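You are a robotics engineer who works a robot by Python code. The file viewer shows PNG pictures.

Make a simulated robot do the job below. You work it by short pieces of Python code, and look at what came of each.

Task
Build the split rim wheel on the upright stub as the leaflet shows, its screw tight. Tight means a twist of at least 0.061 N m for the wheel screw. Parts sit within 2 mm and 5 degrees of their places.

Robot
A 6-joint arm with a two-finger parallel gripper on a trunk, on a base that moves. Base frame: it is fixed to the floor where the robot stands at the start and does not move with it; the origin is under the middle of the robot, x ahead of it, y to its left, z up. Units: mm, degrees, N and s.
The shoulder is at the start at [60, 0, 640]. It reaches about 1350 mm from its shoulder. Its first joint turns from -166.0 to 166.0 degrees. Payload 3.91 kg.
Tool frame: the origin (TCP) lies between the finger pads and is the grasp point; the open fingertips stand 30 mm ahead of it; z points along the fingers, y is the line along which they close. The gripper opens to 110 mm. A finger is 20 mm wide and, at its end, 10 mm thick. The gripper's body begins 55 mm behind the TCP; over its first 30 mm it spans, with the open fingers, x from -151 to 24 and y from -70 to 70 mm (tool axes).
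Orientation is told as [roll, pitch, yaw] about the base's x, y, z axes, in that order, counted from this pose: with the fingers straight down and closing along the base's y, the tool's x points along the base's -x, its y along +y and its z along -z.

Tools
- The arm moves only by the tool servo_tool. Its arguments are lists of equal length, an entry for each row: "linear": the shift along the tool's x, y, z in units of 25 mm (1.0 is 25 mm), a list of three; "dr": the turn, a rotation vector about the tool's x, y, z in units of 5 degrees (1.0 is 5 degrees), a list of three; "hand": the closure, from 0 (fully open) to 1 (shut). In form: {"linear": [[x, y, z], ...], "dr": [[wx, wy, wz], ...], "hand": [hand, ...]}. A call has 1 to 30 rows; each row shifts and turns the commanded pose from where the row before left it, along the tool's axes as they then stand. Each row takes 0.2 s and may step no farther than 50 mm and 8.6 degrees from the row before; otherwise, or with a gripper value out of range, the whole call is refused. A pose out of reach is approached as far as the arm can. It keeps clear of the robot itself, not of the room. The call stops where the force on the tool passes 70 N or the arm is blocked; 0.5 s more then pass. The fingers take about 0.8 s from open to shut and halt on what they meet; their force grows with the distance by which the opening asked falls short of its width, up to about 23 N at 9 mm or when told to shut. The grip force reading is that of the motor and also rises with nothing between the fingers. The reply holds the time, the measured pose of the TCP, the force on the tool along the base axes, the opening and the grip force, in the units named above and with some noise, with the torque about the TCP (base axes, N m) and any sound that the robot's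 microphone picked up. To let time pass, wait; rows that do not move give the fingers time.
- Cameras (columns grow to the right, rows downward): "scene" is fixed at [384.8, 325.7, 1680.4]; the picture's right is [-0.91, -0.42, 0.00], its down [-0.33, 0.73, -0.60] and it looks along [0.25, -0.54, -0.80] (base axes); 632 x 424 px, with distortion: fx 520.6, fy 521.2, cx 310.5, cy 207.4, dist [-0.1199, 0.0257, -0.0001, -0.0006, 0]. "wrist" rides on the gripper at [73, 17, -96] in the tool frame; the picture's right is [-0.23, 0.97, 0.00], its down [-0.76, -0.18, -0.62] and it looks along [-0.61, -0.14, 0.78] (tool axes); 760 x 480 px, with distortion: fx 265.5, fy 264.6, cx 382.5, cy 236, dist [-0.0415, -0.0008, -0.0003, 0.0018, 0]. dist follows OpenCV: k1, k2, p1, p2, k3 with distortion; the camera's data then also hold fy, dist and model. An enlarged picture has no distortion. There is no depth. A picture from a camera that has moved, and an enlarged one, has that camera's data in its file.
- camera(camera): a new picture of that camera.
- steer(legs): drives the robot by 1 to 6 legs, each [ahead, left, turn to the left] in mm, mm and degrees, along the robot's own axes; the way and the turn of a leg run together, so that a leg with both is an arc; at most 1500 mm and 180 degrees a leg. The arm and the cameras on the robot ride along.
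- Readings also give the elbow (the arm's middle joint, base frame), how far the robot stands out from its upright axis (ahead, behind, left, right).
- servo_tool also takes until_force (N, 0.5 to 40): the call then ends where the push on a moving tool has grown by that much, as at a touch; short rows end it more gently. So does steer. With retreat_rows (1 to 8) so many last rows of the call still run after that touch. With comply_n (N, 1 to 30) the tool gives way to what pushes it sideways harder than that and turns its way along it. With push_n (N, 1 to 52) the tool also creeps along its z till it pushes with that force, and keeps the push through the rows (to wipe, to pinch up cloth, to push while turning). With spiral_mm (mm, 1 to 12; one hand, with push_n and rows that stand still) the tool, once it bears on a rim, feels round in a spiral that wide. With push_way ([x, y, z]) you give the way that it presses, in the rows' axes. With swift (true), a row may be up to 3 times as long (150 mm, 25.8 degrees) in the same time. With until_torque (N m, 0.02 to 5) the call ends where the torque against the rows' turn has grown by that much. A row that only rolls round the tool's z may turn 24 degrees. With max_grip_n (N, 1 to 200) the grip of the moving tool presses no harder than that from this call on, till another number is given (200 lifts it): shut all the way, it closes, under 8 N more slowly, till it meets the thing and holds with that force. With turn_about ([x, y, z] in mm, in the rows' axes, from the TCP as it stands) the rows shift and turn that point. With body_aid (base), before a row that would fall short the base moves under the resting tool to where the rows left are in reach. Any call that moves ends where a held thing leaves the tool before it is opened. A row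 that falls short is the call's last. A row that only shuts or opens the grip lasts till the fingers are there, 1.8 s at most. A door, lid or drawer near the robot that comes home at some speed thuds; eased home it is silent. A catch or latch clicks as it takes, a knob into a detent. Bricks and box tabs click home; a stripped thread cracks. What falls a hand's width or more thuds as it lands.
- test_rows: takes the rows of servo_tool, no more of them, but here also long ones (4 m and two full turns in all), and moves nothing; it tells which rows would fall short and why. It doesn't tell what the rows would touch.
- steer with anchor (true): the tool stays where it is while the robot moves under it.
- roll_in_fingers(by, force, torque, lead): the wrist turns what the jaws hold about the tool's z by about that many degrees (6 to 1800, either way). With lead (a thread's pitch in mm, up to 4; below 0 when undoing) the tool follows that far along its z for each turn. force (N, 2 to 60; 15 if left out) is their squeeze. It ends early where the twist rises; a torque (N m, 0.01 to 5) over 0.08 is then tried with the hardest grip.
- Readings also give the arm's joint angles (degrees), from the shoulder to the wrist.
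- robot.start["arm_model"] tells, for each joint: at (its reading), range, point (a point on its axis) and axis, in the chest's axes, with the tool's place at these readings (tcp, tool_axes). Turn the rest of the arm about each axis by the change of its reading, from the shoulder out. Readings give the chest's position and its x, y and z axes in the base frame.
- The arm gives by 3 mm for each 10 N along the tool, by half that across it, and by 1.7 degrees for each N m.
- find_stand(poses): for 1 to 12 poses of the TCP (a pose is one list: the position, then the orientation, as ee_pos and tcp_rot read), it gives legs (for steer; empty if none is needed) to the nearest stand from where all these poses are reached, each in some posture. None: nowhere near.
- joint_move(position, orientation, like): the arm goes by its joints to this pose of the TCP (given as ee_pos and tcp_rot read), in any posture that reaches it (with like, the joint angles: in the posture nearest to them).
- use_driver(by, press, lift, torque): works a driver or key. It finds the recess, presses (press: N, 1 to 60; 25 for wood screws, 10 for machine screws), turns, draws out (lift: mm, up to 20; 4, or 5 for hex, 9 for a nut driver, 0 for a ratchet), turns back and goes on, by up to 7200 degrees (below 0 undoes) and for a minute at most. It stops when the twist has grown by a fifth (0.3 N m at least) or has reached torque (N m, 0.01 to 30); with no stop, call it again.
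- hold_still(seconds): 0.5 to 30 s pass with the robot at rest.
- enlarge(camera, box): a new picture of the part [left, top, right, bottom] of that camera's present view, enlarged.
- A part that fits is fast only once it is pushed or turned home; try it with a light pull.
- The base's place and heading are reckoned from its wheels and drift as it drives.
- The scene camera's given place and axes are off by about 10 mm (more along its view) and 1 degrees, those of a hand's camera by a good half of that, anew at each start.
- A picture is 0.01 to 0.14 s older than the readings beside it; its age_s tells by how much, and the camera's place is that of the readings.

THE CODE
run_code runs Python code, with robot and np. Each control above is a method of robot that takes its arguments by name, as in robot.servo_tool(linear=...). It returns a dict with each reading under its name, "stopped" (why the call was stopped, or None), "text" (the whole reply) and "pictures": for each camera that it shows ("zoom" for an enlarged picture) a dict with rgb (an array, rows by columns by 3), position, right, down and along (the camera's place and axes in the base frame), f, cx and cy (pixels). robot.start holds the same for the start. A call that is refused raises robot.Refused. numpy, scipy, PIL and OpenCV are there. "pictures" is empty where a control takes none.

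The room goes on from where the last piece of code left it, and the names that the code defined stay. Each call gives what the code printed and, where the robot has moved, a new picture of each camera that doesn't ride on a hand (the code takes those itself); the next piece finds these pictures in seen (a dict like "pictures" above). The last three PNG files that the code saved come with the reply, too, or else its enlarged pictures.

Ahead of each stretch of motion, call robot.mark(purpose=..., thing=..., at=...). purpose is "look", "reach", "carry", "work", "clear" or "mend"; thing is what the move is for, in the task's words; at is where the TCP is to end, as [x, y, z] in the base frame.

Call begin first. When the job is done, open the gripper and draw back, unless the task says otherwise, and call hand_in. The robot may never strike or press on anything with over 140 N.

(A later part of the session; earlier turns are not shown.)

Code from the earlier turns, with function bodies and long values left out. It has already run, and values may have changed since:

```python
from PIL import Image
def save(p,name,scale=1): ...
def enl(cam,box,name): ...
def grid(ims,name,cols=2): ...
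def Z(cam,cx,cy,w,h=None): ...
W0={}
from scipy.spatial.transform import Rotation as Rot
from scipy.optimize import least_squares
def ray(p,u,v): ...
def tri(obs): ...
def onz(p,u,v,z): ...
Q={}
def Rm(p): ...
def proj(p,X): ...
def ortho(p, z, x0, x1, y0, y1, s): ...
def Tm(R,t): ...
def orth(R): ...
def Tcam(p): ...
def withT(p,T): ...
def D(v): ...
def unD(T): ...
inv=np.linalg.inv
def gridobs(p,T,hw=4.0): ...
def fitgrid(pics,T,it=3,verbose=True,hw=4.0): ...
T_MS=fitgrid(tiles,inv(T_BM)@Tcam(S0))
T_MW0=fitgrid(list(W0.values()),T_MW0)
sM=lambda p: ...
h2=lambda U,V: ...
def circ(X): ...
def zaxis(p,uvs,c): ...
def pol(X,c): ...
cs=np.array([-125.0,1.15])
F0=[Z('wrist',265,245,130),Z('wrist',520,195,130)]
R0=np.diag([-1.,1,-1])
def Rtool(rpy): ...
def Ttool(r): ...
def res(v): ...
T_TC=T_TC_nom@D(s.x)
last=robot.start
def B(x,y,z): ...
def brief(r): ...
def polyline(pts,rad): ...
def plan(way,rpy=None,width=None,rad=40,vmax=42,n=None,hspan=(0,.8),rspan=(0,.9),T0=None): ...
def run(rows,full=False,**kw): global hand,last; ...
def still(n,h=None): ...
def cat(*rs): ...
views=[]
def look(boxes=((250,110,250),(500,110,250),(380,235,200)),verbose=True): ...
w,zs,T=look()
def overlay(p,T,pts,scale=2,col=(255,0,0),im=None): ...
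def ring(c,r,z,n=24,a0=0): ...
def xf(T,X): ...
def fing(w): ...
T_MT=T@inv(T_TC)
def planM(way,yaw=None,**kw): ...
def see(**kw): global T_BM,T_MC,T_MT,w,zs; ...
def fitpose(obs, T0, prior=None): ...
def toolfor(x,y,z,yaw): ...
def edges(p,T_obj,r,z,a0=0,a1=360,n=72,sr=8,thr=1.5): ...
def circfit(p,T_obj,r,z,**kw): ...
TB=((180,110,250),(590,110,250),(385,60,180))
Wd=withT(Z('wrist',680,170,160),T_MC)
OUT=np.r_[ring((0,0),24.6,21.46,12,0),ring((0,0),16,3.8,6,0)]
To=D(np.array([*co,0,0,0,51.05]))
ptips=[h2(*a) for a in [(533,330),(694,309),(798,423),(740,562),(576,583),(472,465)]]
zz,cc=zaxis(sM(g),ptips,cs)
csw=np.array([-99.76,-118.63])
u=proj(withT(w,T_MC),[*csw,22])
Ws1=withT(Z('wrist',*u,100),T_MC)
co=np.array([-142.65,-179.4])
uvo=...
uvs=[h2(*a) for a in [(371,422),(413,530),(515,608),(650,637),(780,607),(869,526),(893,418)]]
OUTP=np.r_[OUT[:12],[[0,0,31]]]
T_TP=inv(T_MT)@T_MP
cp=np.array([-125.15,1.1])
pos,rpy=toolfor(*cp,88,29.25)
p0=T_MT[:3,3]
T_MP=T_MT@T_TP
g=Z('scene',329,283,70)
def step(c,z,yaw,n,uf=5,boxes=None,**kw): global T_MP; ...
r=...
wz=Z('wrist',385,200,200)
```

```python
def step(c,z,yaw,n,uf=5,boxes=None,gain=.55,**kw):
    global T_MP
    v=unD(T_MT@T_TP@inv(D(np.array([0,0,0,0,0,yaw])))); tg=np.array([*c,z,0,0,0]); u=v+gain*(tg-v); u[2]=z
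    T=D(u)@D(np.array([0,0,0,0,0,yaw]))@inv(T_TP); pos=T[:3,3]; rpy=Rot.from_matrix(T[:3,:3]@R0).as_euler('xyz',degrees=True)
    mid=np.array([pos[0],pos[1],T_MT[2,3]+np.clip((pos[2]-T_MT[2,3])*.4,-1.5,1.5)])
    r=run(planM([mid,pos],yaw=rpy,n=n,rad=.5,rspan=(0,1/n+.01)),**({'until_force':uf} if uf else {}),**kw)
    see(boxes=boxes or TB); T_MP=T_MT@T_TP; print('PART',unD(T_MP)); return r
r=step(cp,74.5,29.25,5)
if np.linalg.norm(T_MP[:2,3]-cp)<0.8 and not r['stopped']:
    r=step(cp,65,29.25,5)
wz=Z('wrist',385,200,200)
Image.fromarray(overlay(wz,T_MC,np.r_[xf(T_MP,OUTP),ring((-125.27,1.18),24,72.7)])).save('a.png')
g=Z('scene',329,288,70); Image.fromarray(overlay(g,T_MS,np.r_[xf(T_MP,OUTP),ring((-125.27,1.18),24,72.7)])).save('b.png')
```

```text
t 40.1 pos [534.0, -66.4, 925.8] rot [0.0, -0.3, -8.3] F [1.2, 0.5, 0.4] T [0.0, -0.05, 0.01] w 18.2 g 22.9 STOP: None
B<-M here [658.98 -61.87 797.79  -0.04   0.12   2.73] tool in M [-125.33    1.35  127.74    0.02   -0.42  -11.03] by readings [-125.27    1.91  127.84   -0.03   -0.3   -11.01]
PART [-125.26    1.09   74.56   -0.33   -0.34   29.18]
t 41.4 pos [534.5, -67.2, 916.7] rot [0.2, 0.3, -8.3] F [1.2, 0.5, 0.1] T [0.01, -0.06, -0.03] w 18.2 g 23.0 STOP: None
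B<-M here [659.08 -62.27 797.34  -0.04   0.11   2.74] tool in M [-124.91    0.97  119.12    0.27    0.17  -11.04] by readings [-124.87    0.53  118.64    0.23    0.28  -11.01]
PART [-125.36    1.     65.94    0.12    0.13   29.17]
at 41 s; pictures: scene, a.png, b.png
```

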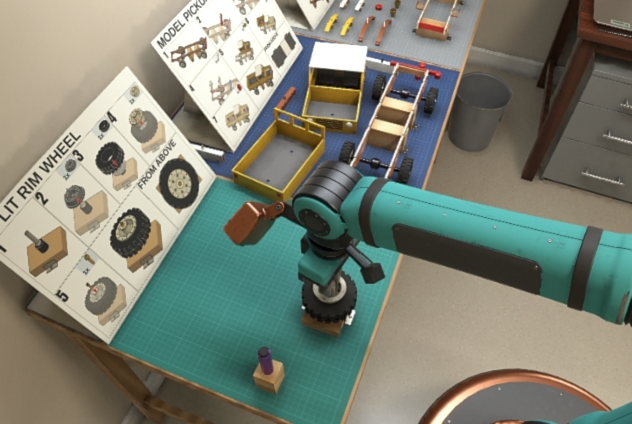

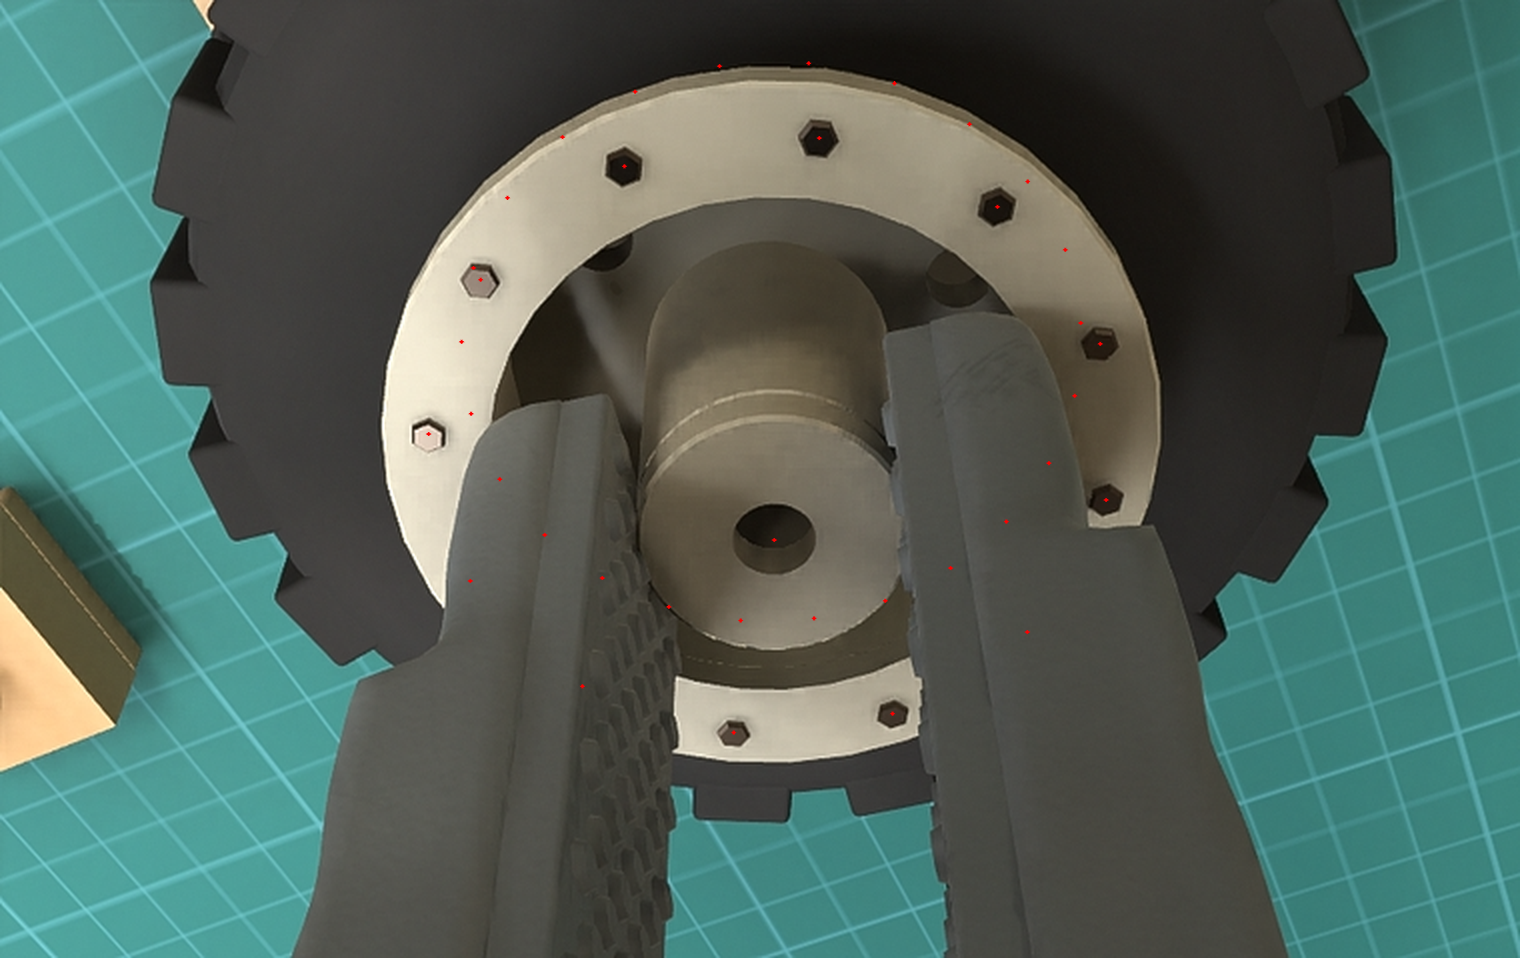

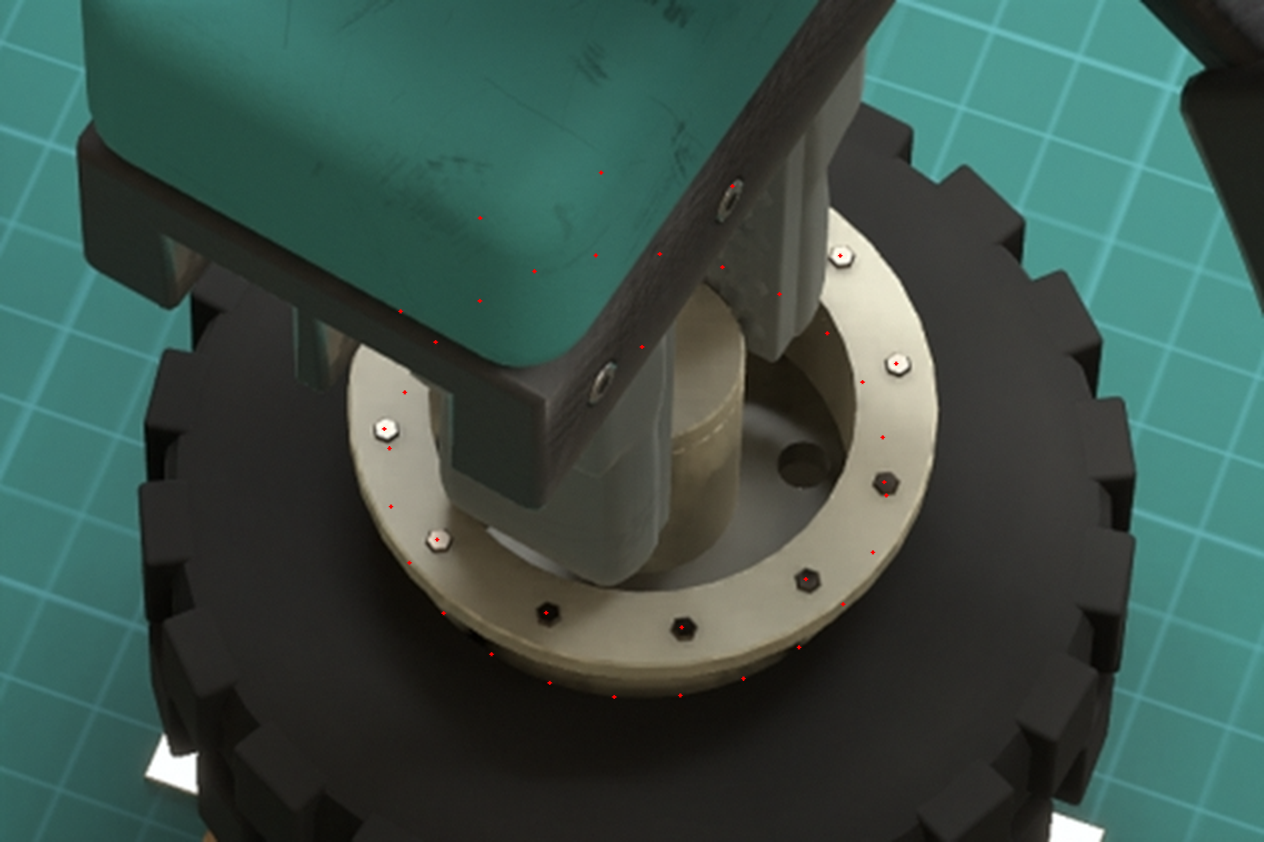

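```python
r=step(cp,52,29.25,7,uf=9,full=True)
wz=Z('wrist',385,200,200)
Image.fromarray(overlay(wz,T_MC,np.r_[xf(T_MP,OUTP)])).save('a.png')
g=Z('scene',329,291,70); Image.fromarray(overlay(g,T_MS,np.r_[xf(T_MP,OUTP)])).save('b.png')
print(tri([(Ws1,*h2(777,534)),(sM(Q['screw']),317.5,166.5),(withT(W0['outer'],T_MW0),516,321)]))
print('blk',tri([(Ws1,*h2(1085,146)),(sM(Q['screw']),373,300)]),tri([(Ws1,*h2(954,613)),(sM(Q['screw']),201,244)]),tri([(withT(W0['outer'],T_MW0),447,270),(sM(Q['screw']),430,157)]))
```

```text
t: 43.5
ee_pos: [535.6, -67.3, 906.9]
tcp_rot: [0.2, 0.3, -8.3]
contact_force: [0.4, 0.2, 0.1]
torque: [0.02, -0.03, -0.01]
grip_width: 18.2
grasp_force: 23.1
joint angles: [8.0, -10.0, 0.0, 117.4, 0.2, 72.9, 0.3]
elbow: [5.9, 7.8, 1232.2]
joints allow a turn about the tool's z of: [170.0, -170.0]
robot x, y, heading: [0.4, 2.3, -0.1]
stands out: [697.0, 305.0, 305.0, 305.0]
chest position: [62.2, -0.3, 638.9]
chest axes: [[1.0, 0.0, -0.0021], [0.0, 1.0, 0.0002], [0.0021, -0.0002, 1.0]]
stopped in row 7: the force on the tool changed by as much as was asked; the commanded pose now lies on the row's line, as far along as the tool got
B<-M here [660.26 -62.5  798.46   0.01   0.06   2.74] tool in M [-124.85    1.18  108.32    0.22    0.22  -11.04] by readings [-123.81    0.82  109.32    0.23    0.28  -11.01]
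PART [-125.36    1.17   55.13    0.09    0.2    29.17]
(array([ -99.75, -118.69,   25.7 ]), [0.18, 0.11, 0.12])
blk (array([-113.97, -104.8 ,   16.19]), [0.18, 0.18]) (array([ -86.01, -104.76,   16.23]), [0.05, 0.05]) (array([-113.86, -132.63,   15.74]), [0.2, 0.2])
at 43 s; pictures: scene, a.png, b.png
```

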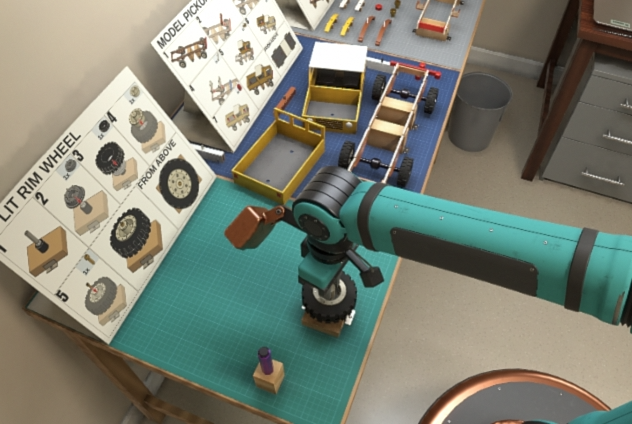

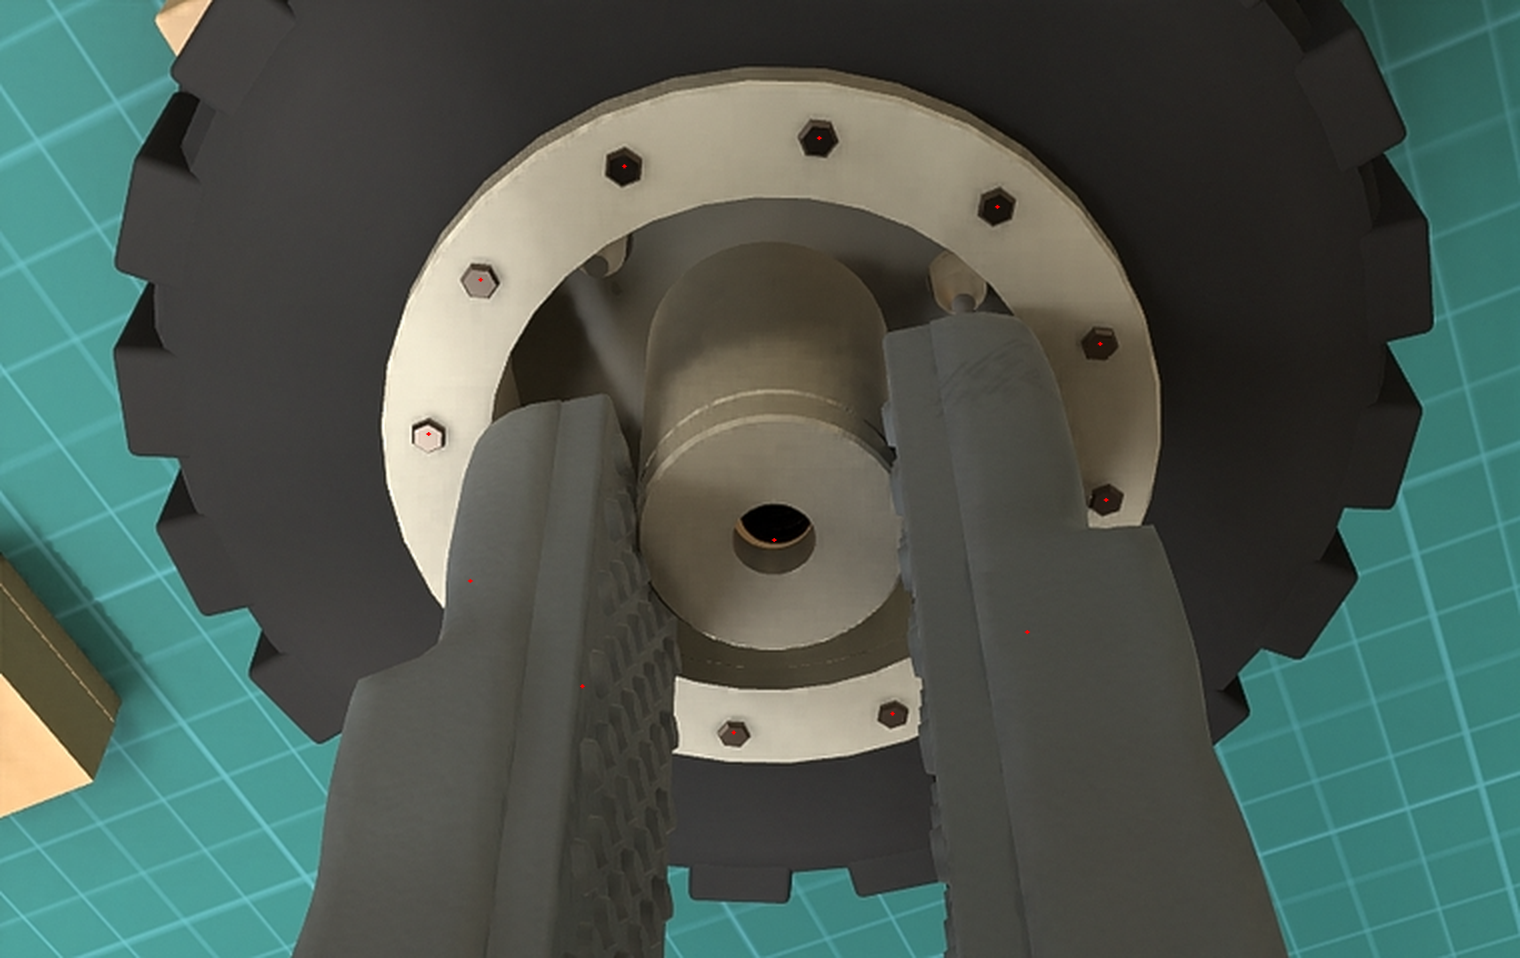

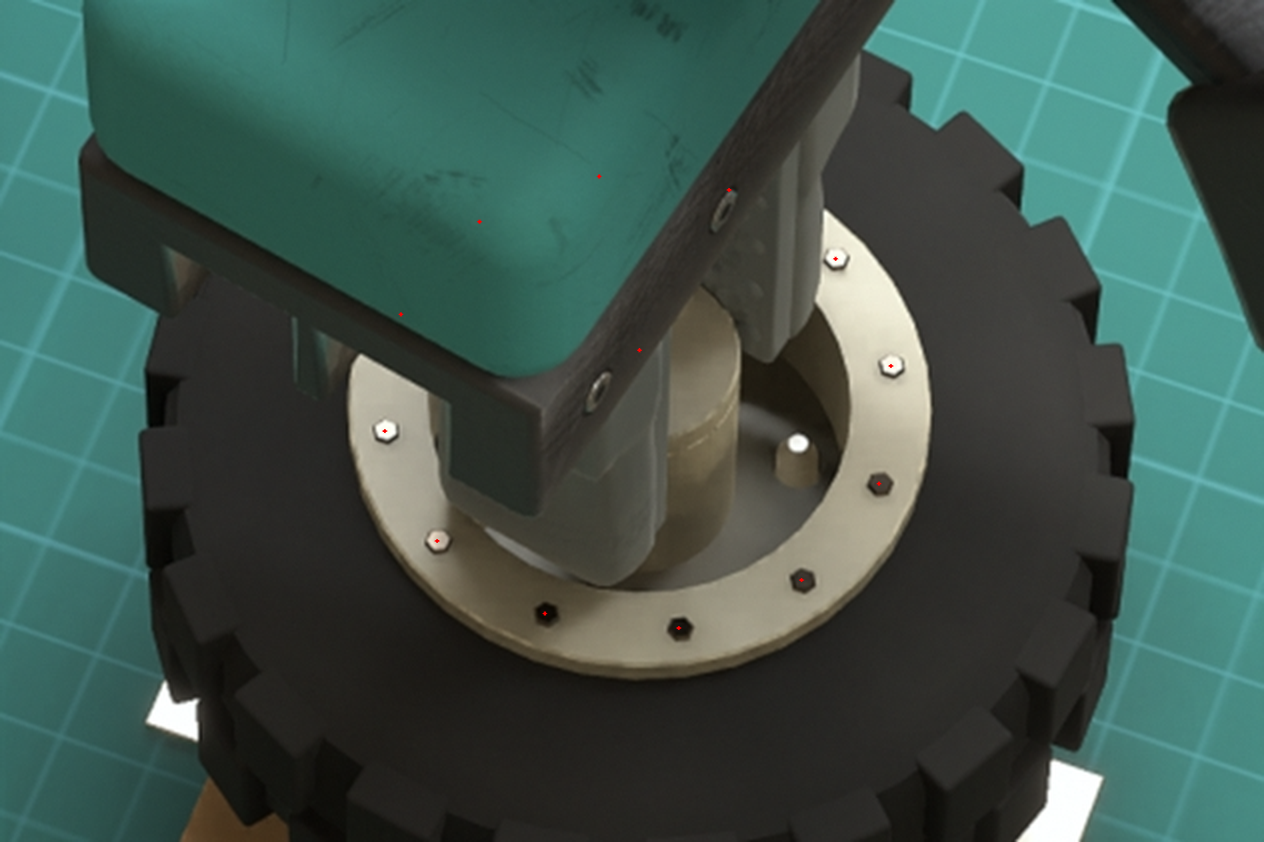

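```python
sh=D(np.array([.25,.15,0,0,0,0])); T_TC=sh@T_TC; T_MT=T_MC@inv(T_TC)
p0=T_MT[:3,3].copy(); csw=np.array([-99.8,-118.7])
robot.mark(purpose='clear',thing='outer rim half',at=B(*p0).tolist())
r=run(still(1,1-30/110))
robot.mark(purpose='reach',thing='wheel screw',at=B(*csw,50).tolist())
r=run(planM([[p0[0],p0[1],142],[*csw,138],[*csw,62]],yaw=-11,width=20,rad=[(22,45),(50,50)],hspan=(.35,.85),n=11))
see(boxes=TB)
g=Z('scene',329,291,70); save(g,'a.png',2); g_out=g
wz=Z('wrist',385,195,110)
Image.fromarray(overlay(wz,T_MC,np.r_[ring(csw,4.25,25.3,16),ring(csw,4.25,20.8,16),ring(csw,2.5,16,12),xf(T_MT,fing(last['grip_width']))])).save('b.png')
print(pol([onz(Wd,*h2(*a),56.2) for a in [(1193,480),(1066,477),(900,556),(804,668),(819,745)]],np.array([-80.1,161.1])),circ([onz(Wd,*h2(*a),56.2) for a in [(1193,480),(1066,477),(900,556),(804,668),(819,745)]]))
```

```text
t 44.0 pos [535.6, -67.8, 906.8] rot [0.2, 0.4, -8.3] F [0.3, -0.8, -0.1] T [0.01, -0.01, 0.03] w 30.1 g 0.1 STOP: None
t 46.8 pos [565.0, -185.7, 859.5] rot [0.1, 0.3, -8.4] F [0.6, 0.3, -0.3] T [-0.01, 0.0, -0.01] w 19.2 g 0.1 STOP: None
B<-M here [658.9  -61.37 797.51   0.13   0.23   2.69] tool in M [ -99.88 -119.63   61.87    0.02    0.05  -11.09] by readings [-101.08 -118.47   60.92    0.13    0.29  -11.11]
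(array([10.15,  9.  ,  8.93,  9.06, 10.2 ]), array([ 125.75,  173.75, -134.85,  -83.83,  -35.84])) (array([-79.19, 161.97]), np.float64(10.01), np.float64(0.18))
at 47 s; pictures: scene, a.png, b.png
```

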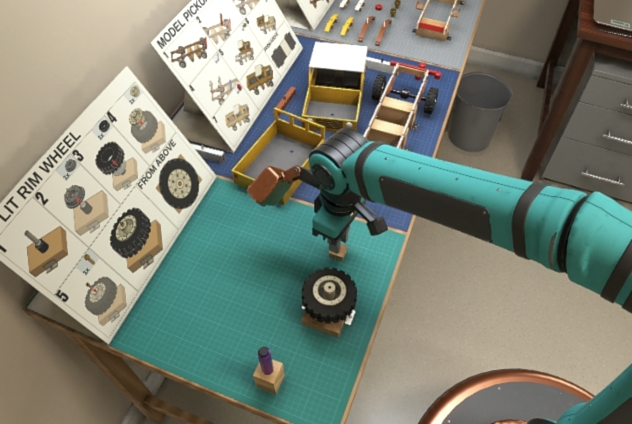

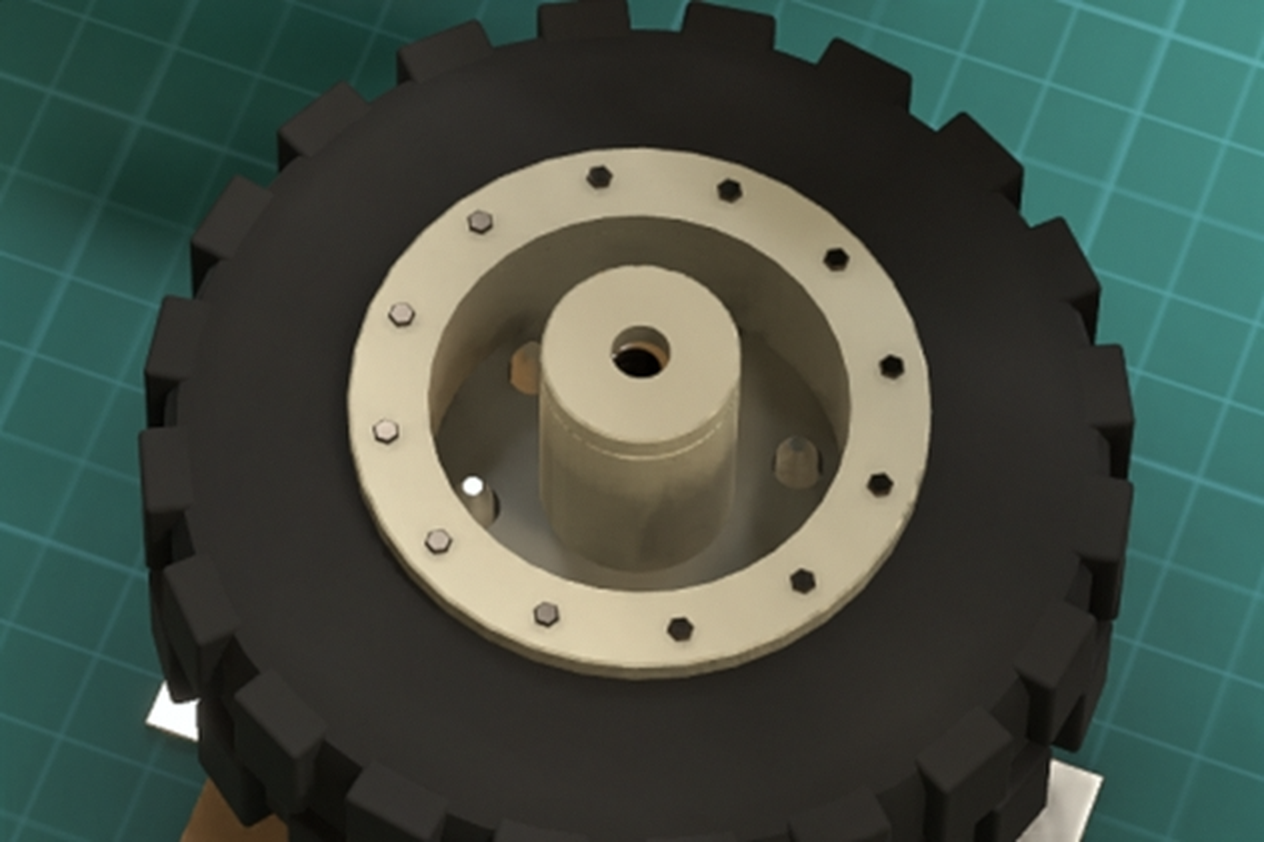

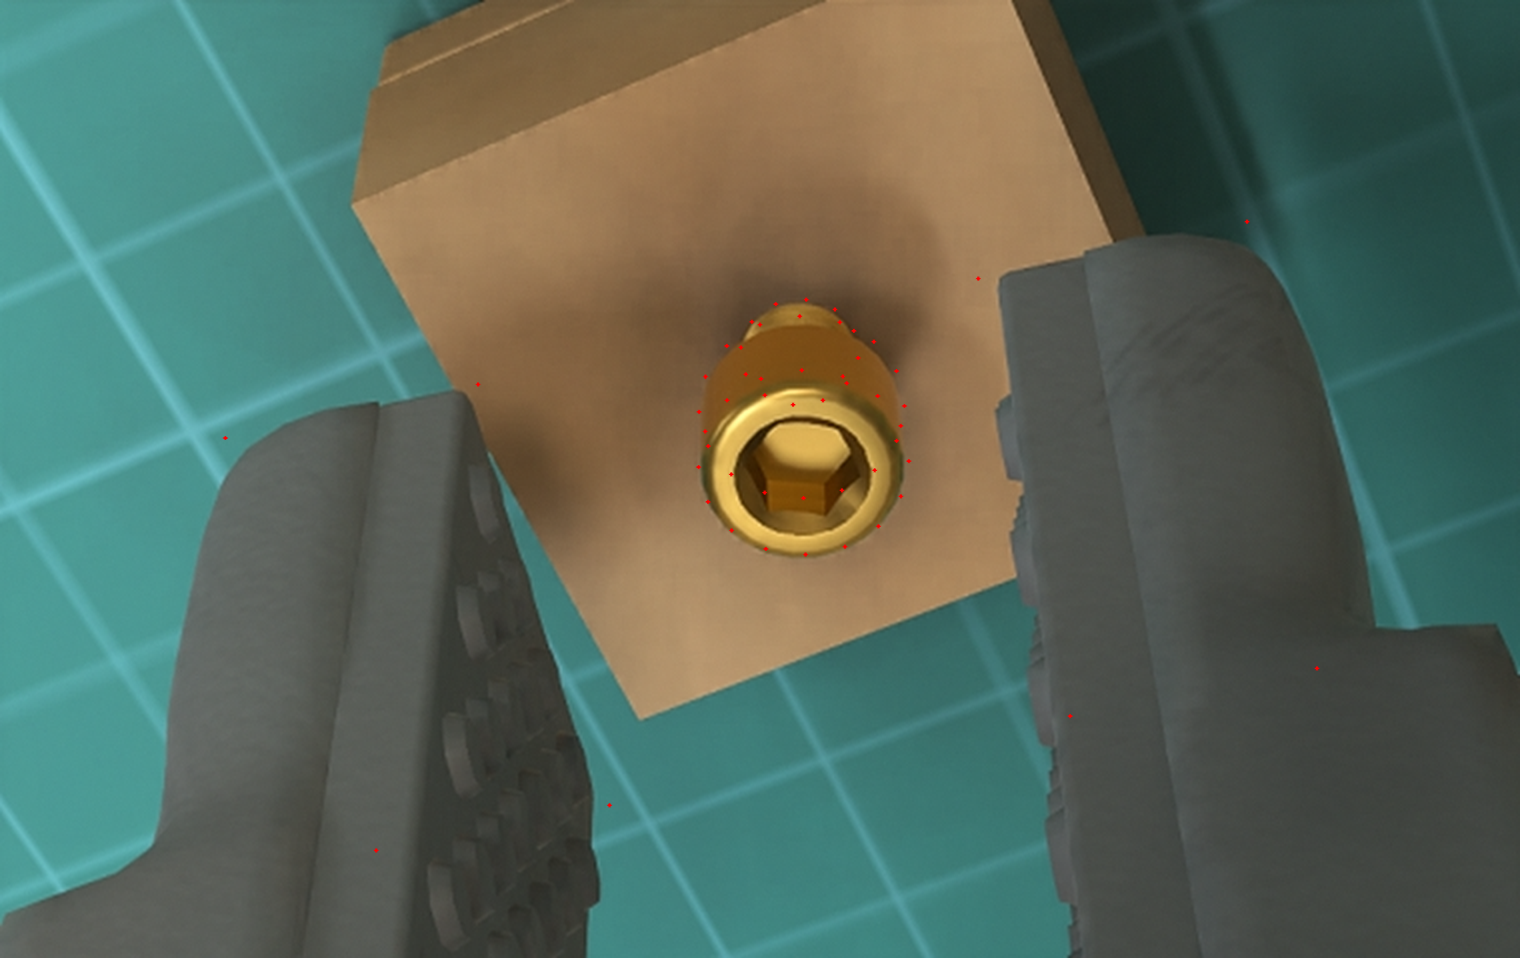

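```python
wz_s=wz; T_MC_s=T_MC.copy()
gf=Z('scene',340,238,40); Image.fromarray(overlay(gf,T_MS,xf(T_MT,fing(19.6)))).save('a.png')
k68=Z('wrist',385,180,200); g68=Z('scene',247,215,70)
obsW=[(F0[0],(499,14),1,-1,109.9),(F0[0],(583,163),-1,-1,109.9),(F0[1],(219,52),1,1,109.9),(F0[1],(213,243),-1,1,109.9),
(k68,h2(277,617),1,-1,67.8),(k68,h2(367,826),-1,-1,67.8),(k68,h2(1250,409),1,1,67.8),(k68,h2(1268,655),-1,1,67.8),
(wz_s,h2(465,390),1,-1,19.3),(wz_s,h2(595,800),-1,-1,19.3),(wz_s,h2(998,274),1,1,19.3)]
obsS=[(g68,h2(749,67),-1,-1,67.8,views[0][1]),(g68,h2(912,114),1,-1,67.8,views[0][1])]
def calib(obsS):
    def res(v):
        T=D(np.r_[v[:3],0,0,0])@T_TC; r=[]
        for p,uv,sx,sy,wd in obsW: r+=list(proj(withT(p,T),[sx*v[3],sy*(wd/2+v[4]),30])-uv)
        for p,uv,sx,sy,wd,Tc in obsS: r+=list(proj(sM(p),xf(Tc@inv(T),[sx*v[3],sy*(wd/2+v[4]),30]))-uv)
        return np.array(r)
    s=least_squares(res,[0,0,0,10,.5]); print(s.x,s.fun); return s.x
calib([]);calib(obsS)
```

```text
[ 0.49  0.01 -1.17  9.74  0.7 ] [-0.87 -1.95  0.22  2.36  0.26 -0.05 -0.14  0.41 -0.15 -0.33  1.56  0.49
 -0.57  0.81 -0.16 -1.1   0.2  -0.07 -0.79 -1.98  0.63  1.44]
[ 0.54  0.01 -1.24  9.76  0.71] [-0.77 -2.01  0.44  2.54  0.17 -0.07 -0.24  0.67 -0.15 -0.35  1.63  0.62
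 -0.55  0.78 -0.14 -0.95  0.06 -0.09 -0.83 -1.69  0.82  1.35  1.95  0.82
 -0.45  0.01]
at 47 s; pictures: a.png
```

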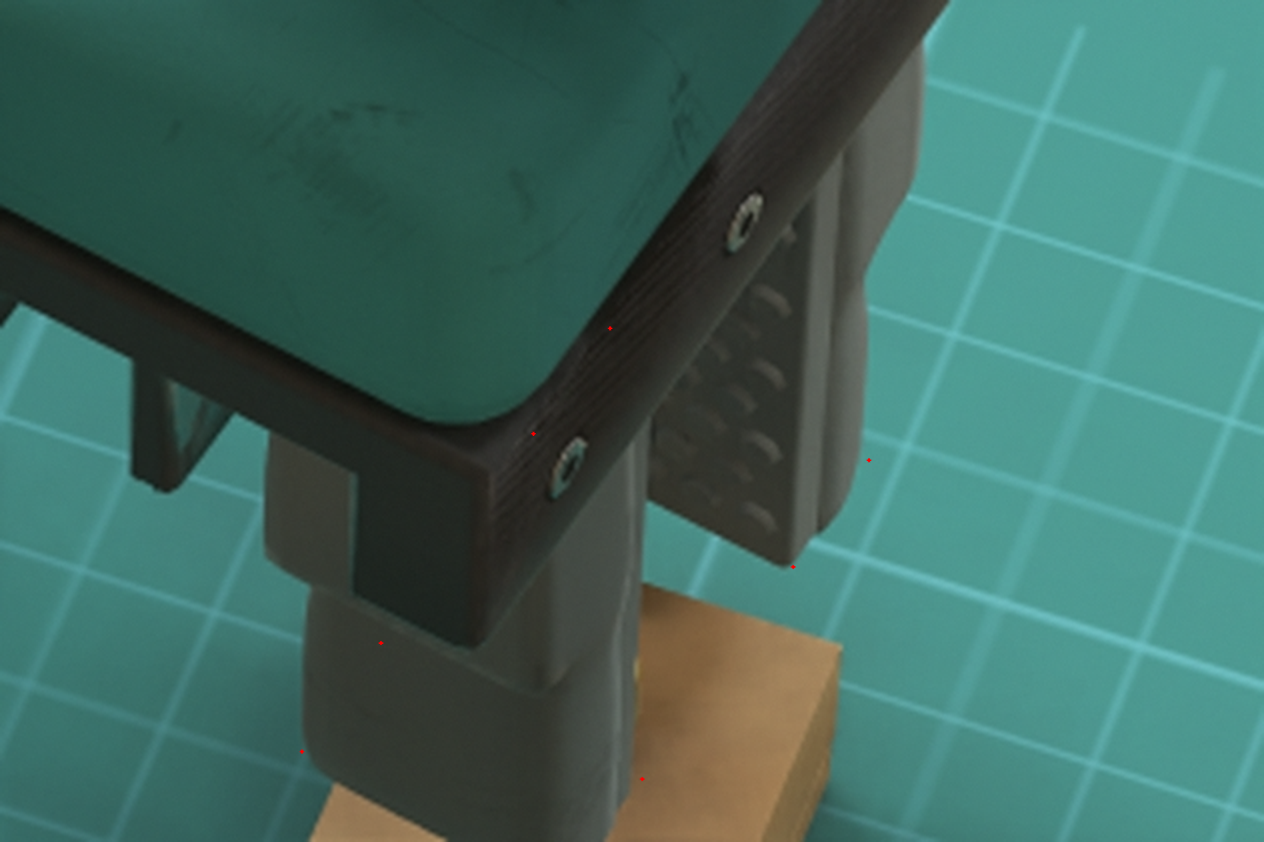

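```python
v=calib(obsS+[(gf,h2(789,567),1,-1,19.3,T_MC_s)])
T_TC=D(np.r_[v[:3],0,0,0])@T_TC; T_MT=T_MC@inv(T_TC); print(T_MT[:3,3])
csw=np.array([-99.72,-118.78])
p0=T_MT[:3,3].copy(); tg=p0[:2]+.7*(csw-p0[:2])
r=run(planM([[*tg,49.8]],yaw=-11,n=4)); see(boxes=TB)
e=xf(inv(T_MT),[*csw,23]); print('screw in tool',e)
if abs(e[0])<.45 and abs(e[1])<.9 and 48<T_MT[2,3]<51.3:
    r=run(still(1,1.0)); see(boxes=TB)
wz=Z('wrist',385,195,110)
Image.fromarray(overlay(wz,T_MC,np.r_[ring(csw,4.1,25.3,16),ring(csw,2.5,16,12)])).save('a.png')
```

```text
[ 0.49  0.01 -1.18  9.76  0.7 ] [-0.95 -2.12  0.35  2.57  0.27 -0.26 -0.15  0.67 -0.2  -0.45  1.63  0.63
 -0.58  0.67 -0.15 -0.93  0.14 -0.3  -0.69 -1.7   0.59  1.2   2.04  0.77
 -0.32 -0.03 -1.17 -0.83]
[ -99.4  -119.73   60.7 ]
t 47.9 pos [565.8, -184.9, 849.0] rot [0.1, 0.2, -8.4] F [0.1, 0.8, -0.4] T [-0.03, -0.02, 0.06] w 19.2 g 0.1 STOP: None
B<-M here [659.15 -61.35 798.83   0.14   0.13   2.69] tool in M [ -99.16 -118.91   50.26   -0.01    0.05  -11.09] by readings [ -99.05 -118.87   51.37    0.12    0.19  -11.11]
screw in tool [ 0.56  0.03 27.26]
at 48 s; pictures: scene, a.png
```

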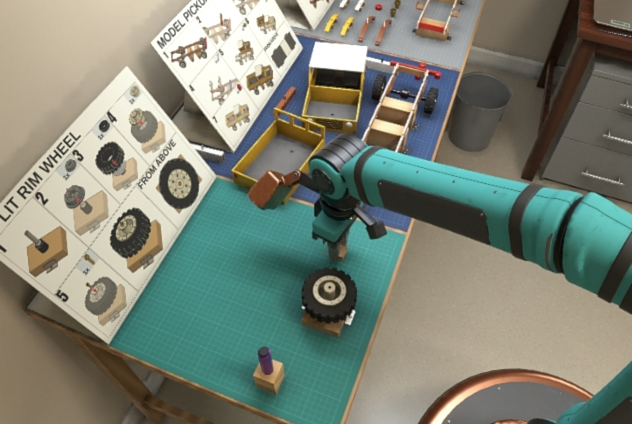

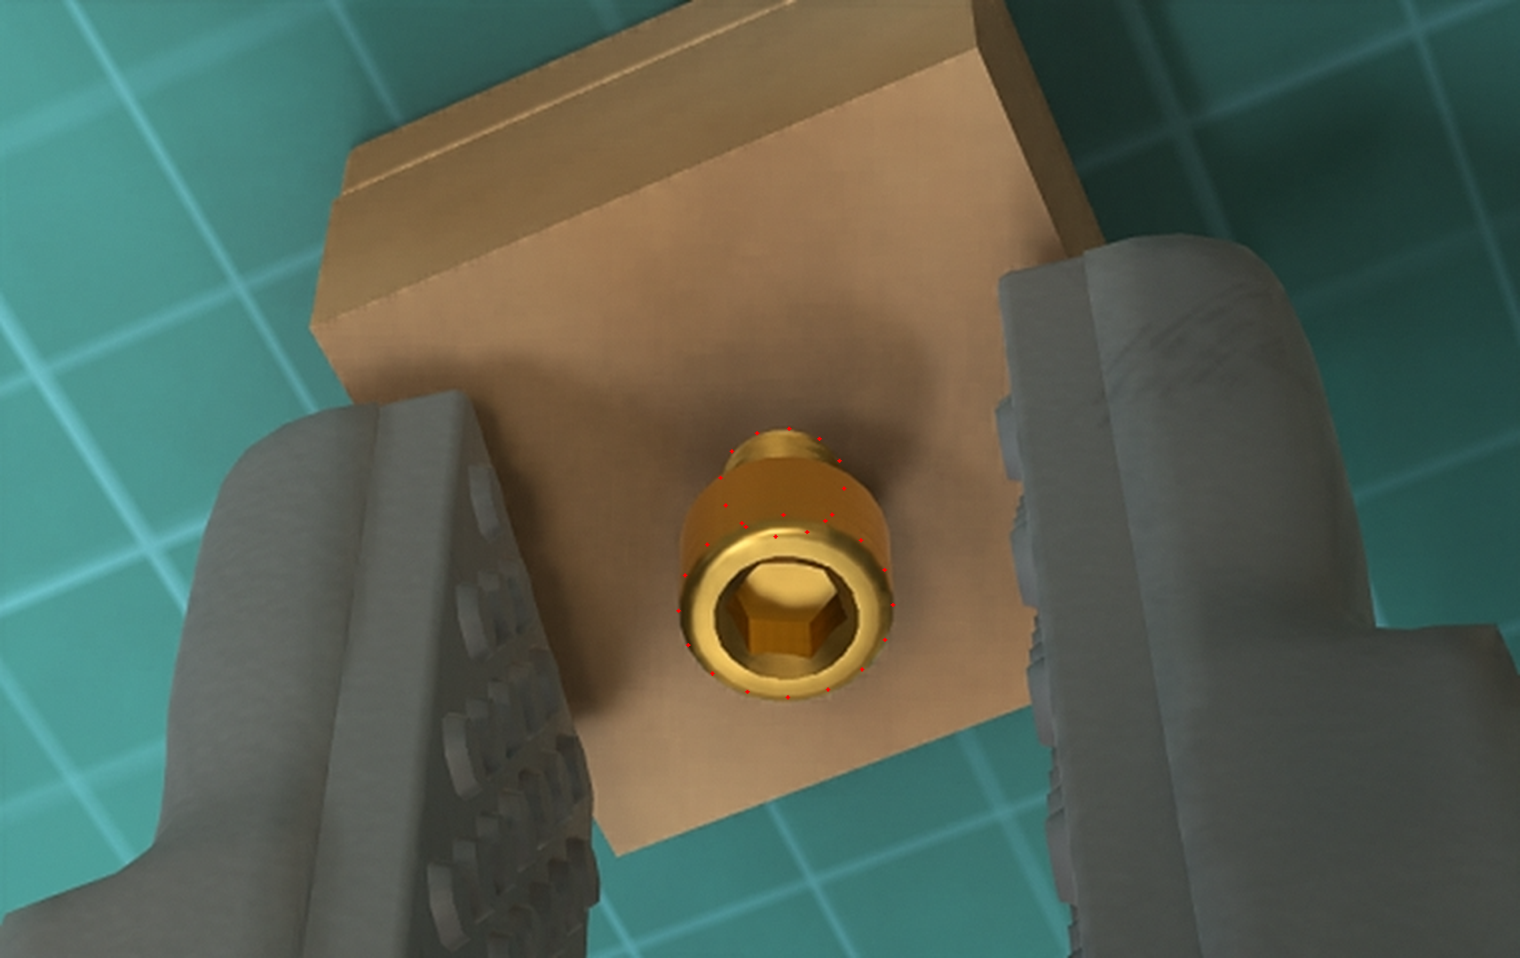

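```python
r=run(still(1,1.0)); see(boxes=TB)
wz=Z('wrist',385,195,110); wz_sg=wz; T_MC_sg=T_MC.copy()
Image.fromarray(overlay(wz,T_MC,np.r_[ring(csw,4.1,25.3,16),ring(csw,2.5,16,12)])).save('a.png')
print(circfit(withT(wz,T_MC),D(np.array([*csw,0,0,0,0])),2.75,25.7,sr=6))
```

```text
t 48.4 pos [565.4, -184.9, 848.8] rot [0.0, 0.2, -7.9] F [-0.1, -0.9, 0.6] T [0.04, 0.0, 0.0] w 7.2 g 22.0 STOP: None
B<-M here [659.19 -61.42 798.87   0.01   0.1    2.7 ] tool in M [ -99.58 -118.92   49.8     0.01    0.1   -10.6 ] by readings [ -99.55 -118.89   50.06    0.02    0.2   -10.61]
(array([ -99.62, -119.11,   25.7 ]), np.float64(2.67), 72, 0.078)
at 48 s; pictures: scene, a.png
```

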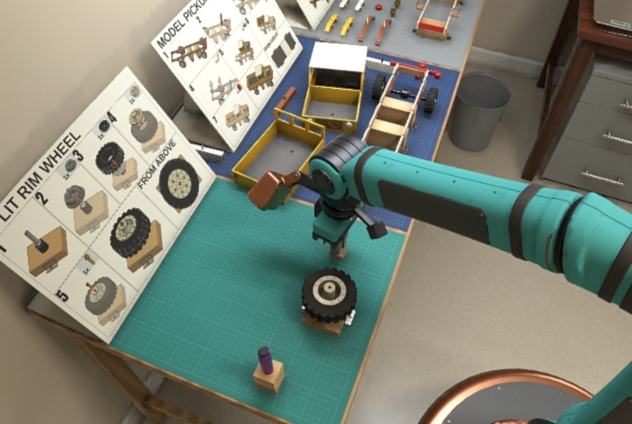

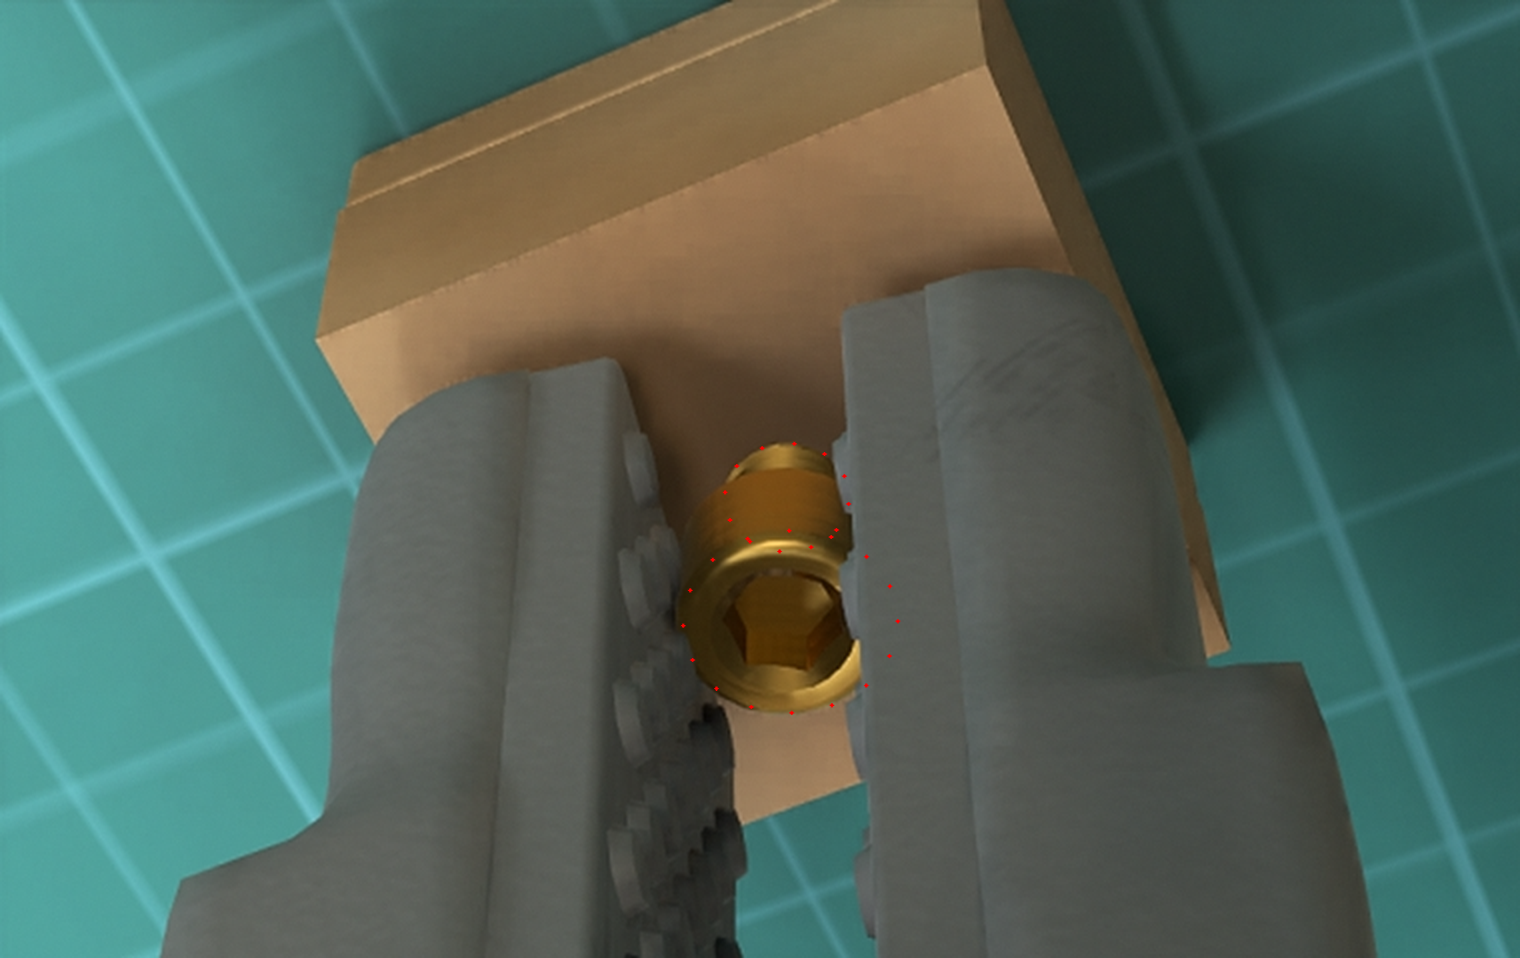

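```python
T_MP=D(np.array([-99.65,-119.0,25.8,0,0,0])); T_TP=inv(T_MT)@T_MP   # part frame: top of head
print(unD(T_TP@Tm(R0,[0,0,0])))
ch=circfit(sM(g_out),D(np.array([*cp,55.1,0,0,0])),2.85,31,sr=4); print(ch)
chub=np.array([-125.1,1.15])
pos,rpy=toolfor(*chub,93+21,0); print(pos,rpy)
robot.mark(purpose='carry',thing='wheel screw',at=B(*toolfor(*chub,82+21,0)[0]).tolist())
p0=T_MT[:3,3]
r=run(planM([[p0[0],p0[1],162],[pos[0],pos[1],162],pos],yaw=rpy,rad=[(75,55),(50,20)],n=12))
see(boxes=TB); T_MP=T_MT@T_TP; print('part',unD(T_MP))
wz=Z('wrist',385,190,110)
SCR=np.r_[ring((0,0),4.1,-.5,16),ring((0,0),2.4,-21,12)]
Image.fromarray(overlay(wz,T_MC,np.r_[xf(T_MP,SCR),ring(ch[0],2.85,86.1,12)])).save('a.png')
g=Z('scene',329,283,40); Image.fromarray(overlay(g,T_MS,np.r_[xf(T_MP,SCR),ring(ch[0],2.85,86.1,12)])).save('b.png')
```

```text
[  0.01  -0.1   24.     0.01  -0.1  -10.6 ]
(array([-125.42,    1.21,   86.1 ]), np.float64(2.75), 72, 0.018)
[-125.03    1.23  138.  ] [  0.    0.1 -10.6]
t 51.2 pos [534.2, -65.8, 936.5] rot [0.1, -0.2, -7.9] F [0.5, -0.2, 0.0] T [0.0, -0.03, -0.02] w 6.9 g 23.0 STOP: None
B<-M here [658.14 -61.43 798.86   0.02   0.     2.72] tool in M [-124.02    1.56  137.64    0.07   -0.21  -10.62] by readings [-125.12    1.53  137.5     0.08   -0.21  -10.61]
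part [-123.95    1.49  113.63    0.02   -0.32   -0.02]
at 51 s; pictures: scene, a.png, b.png
```

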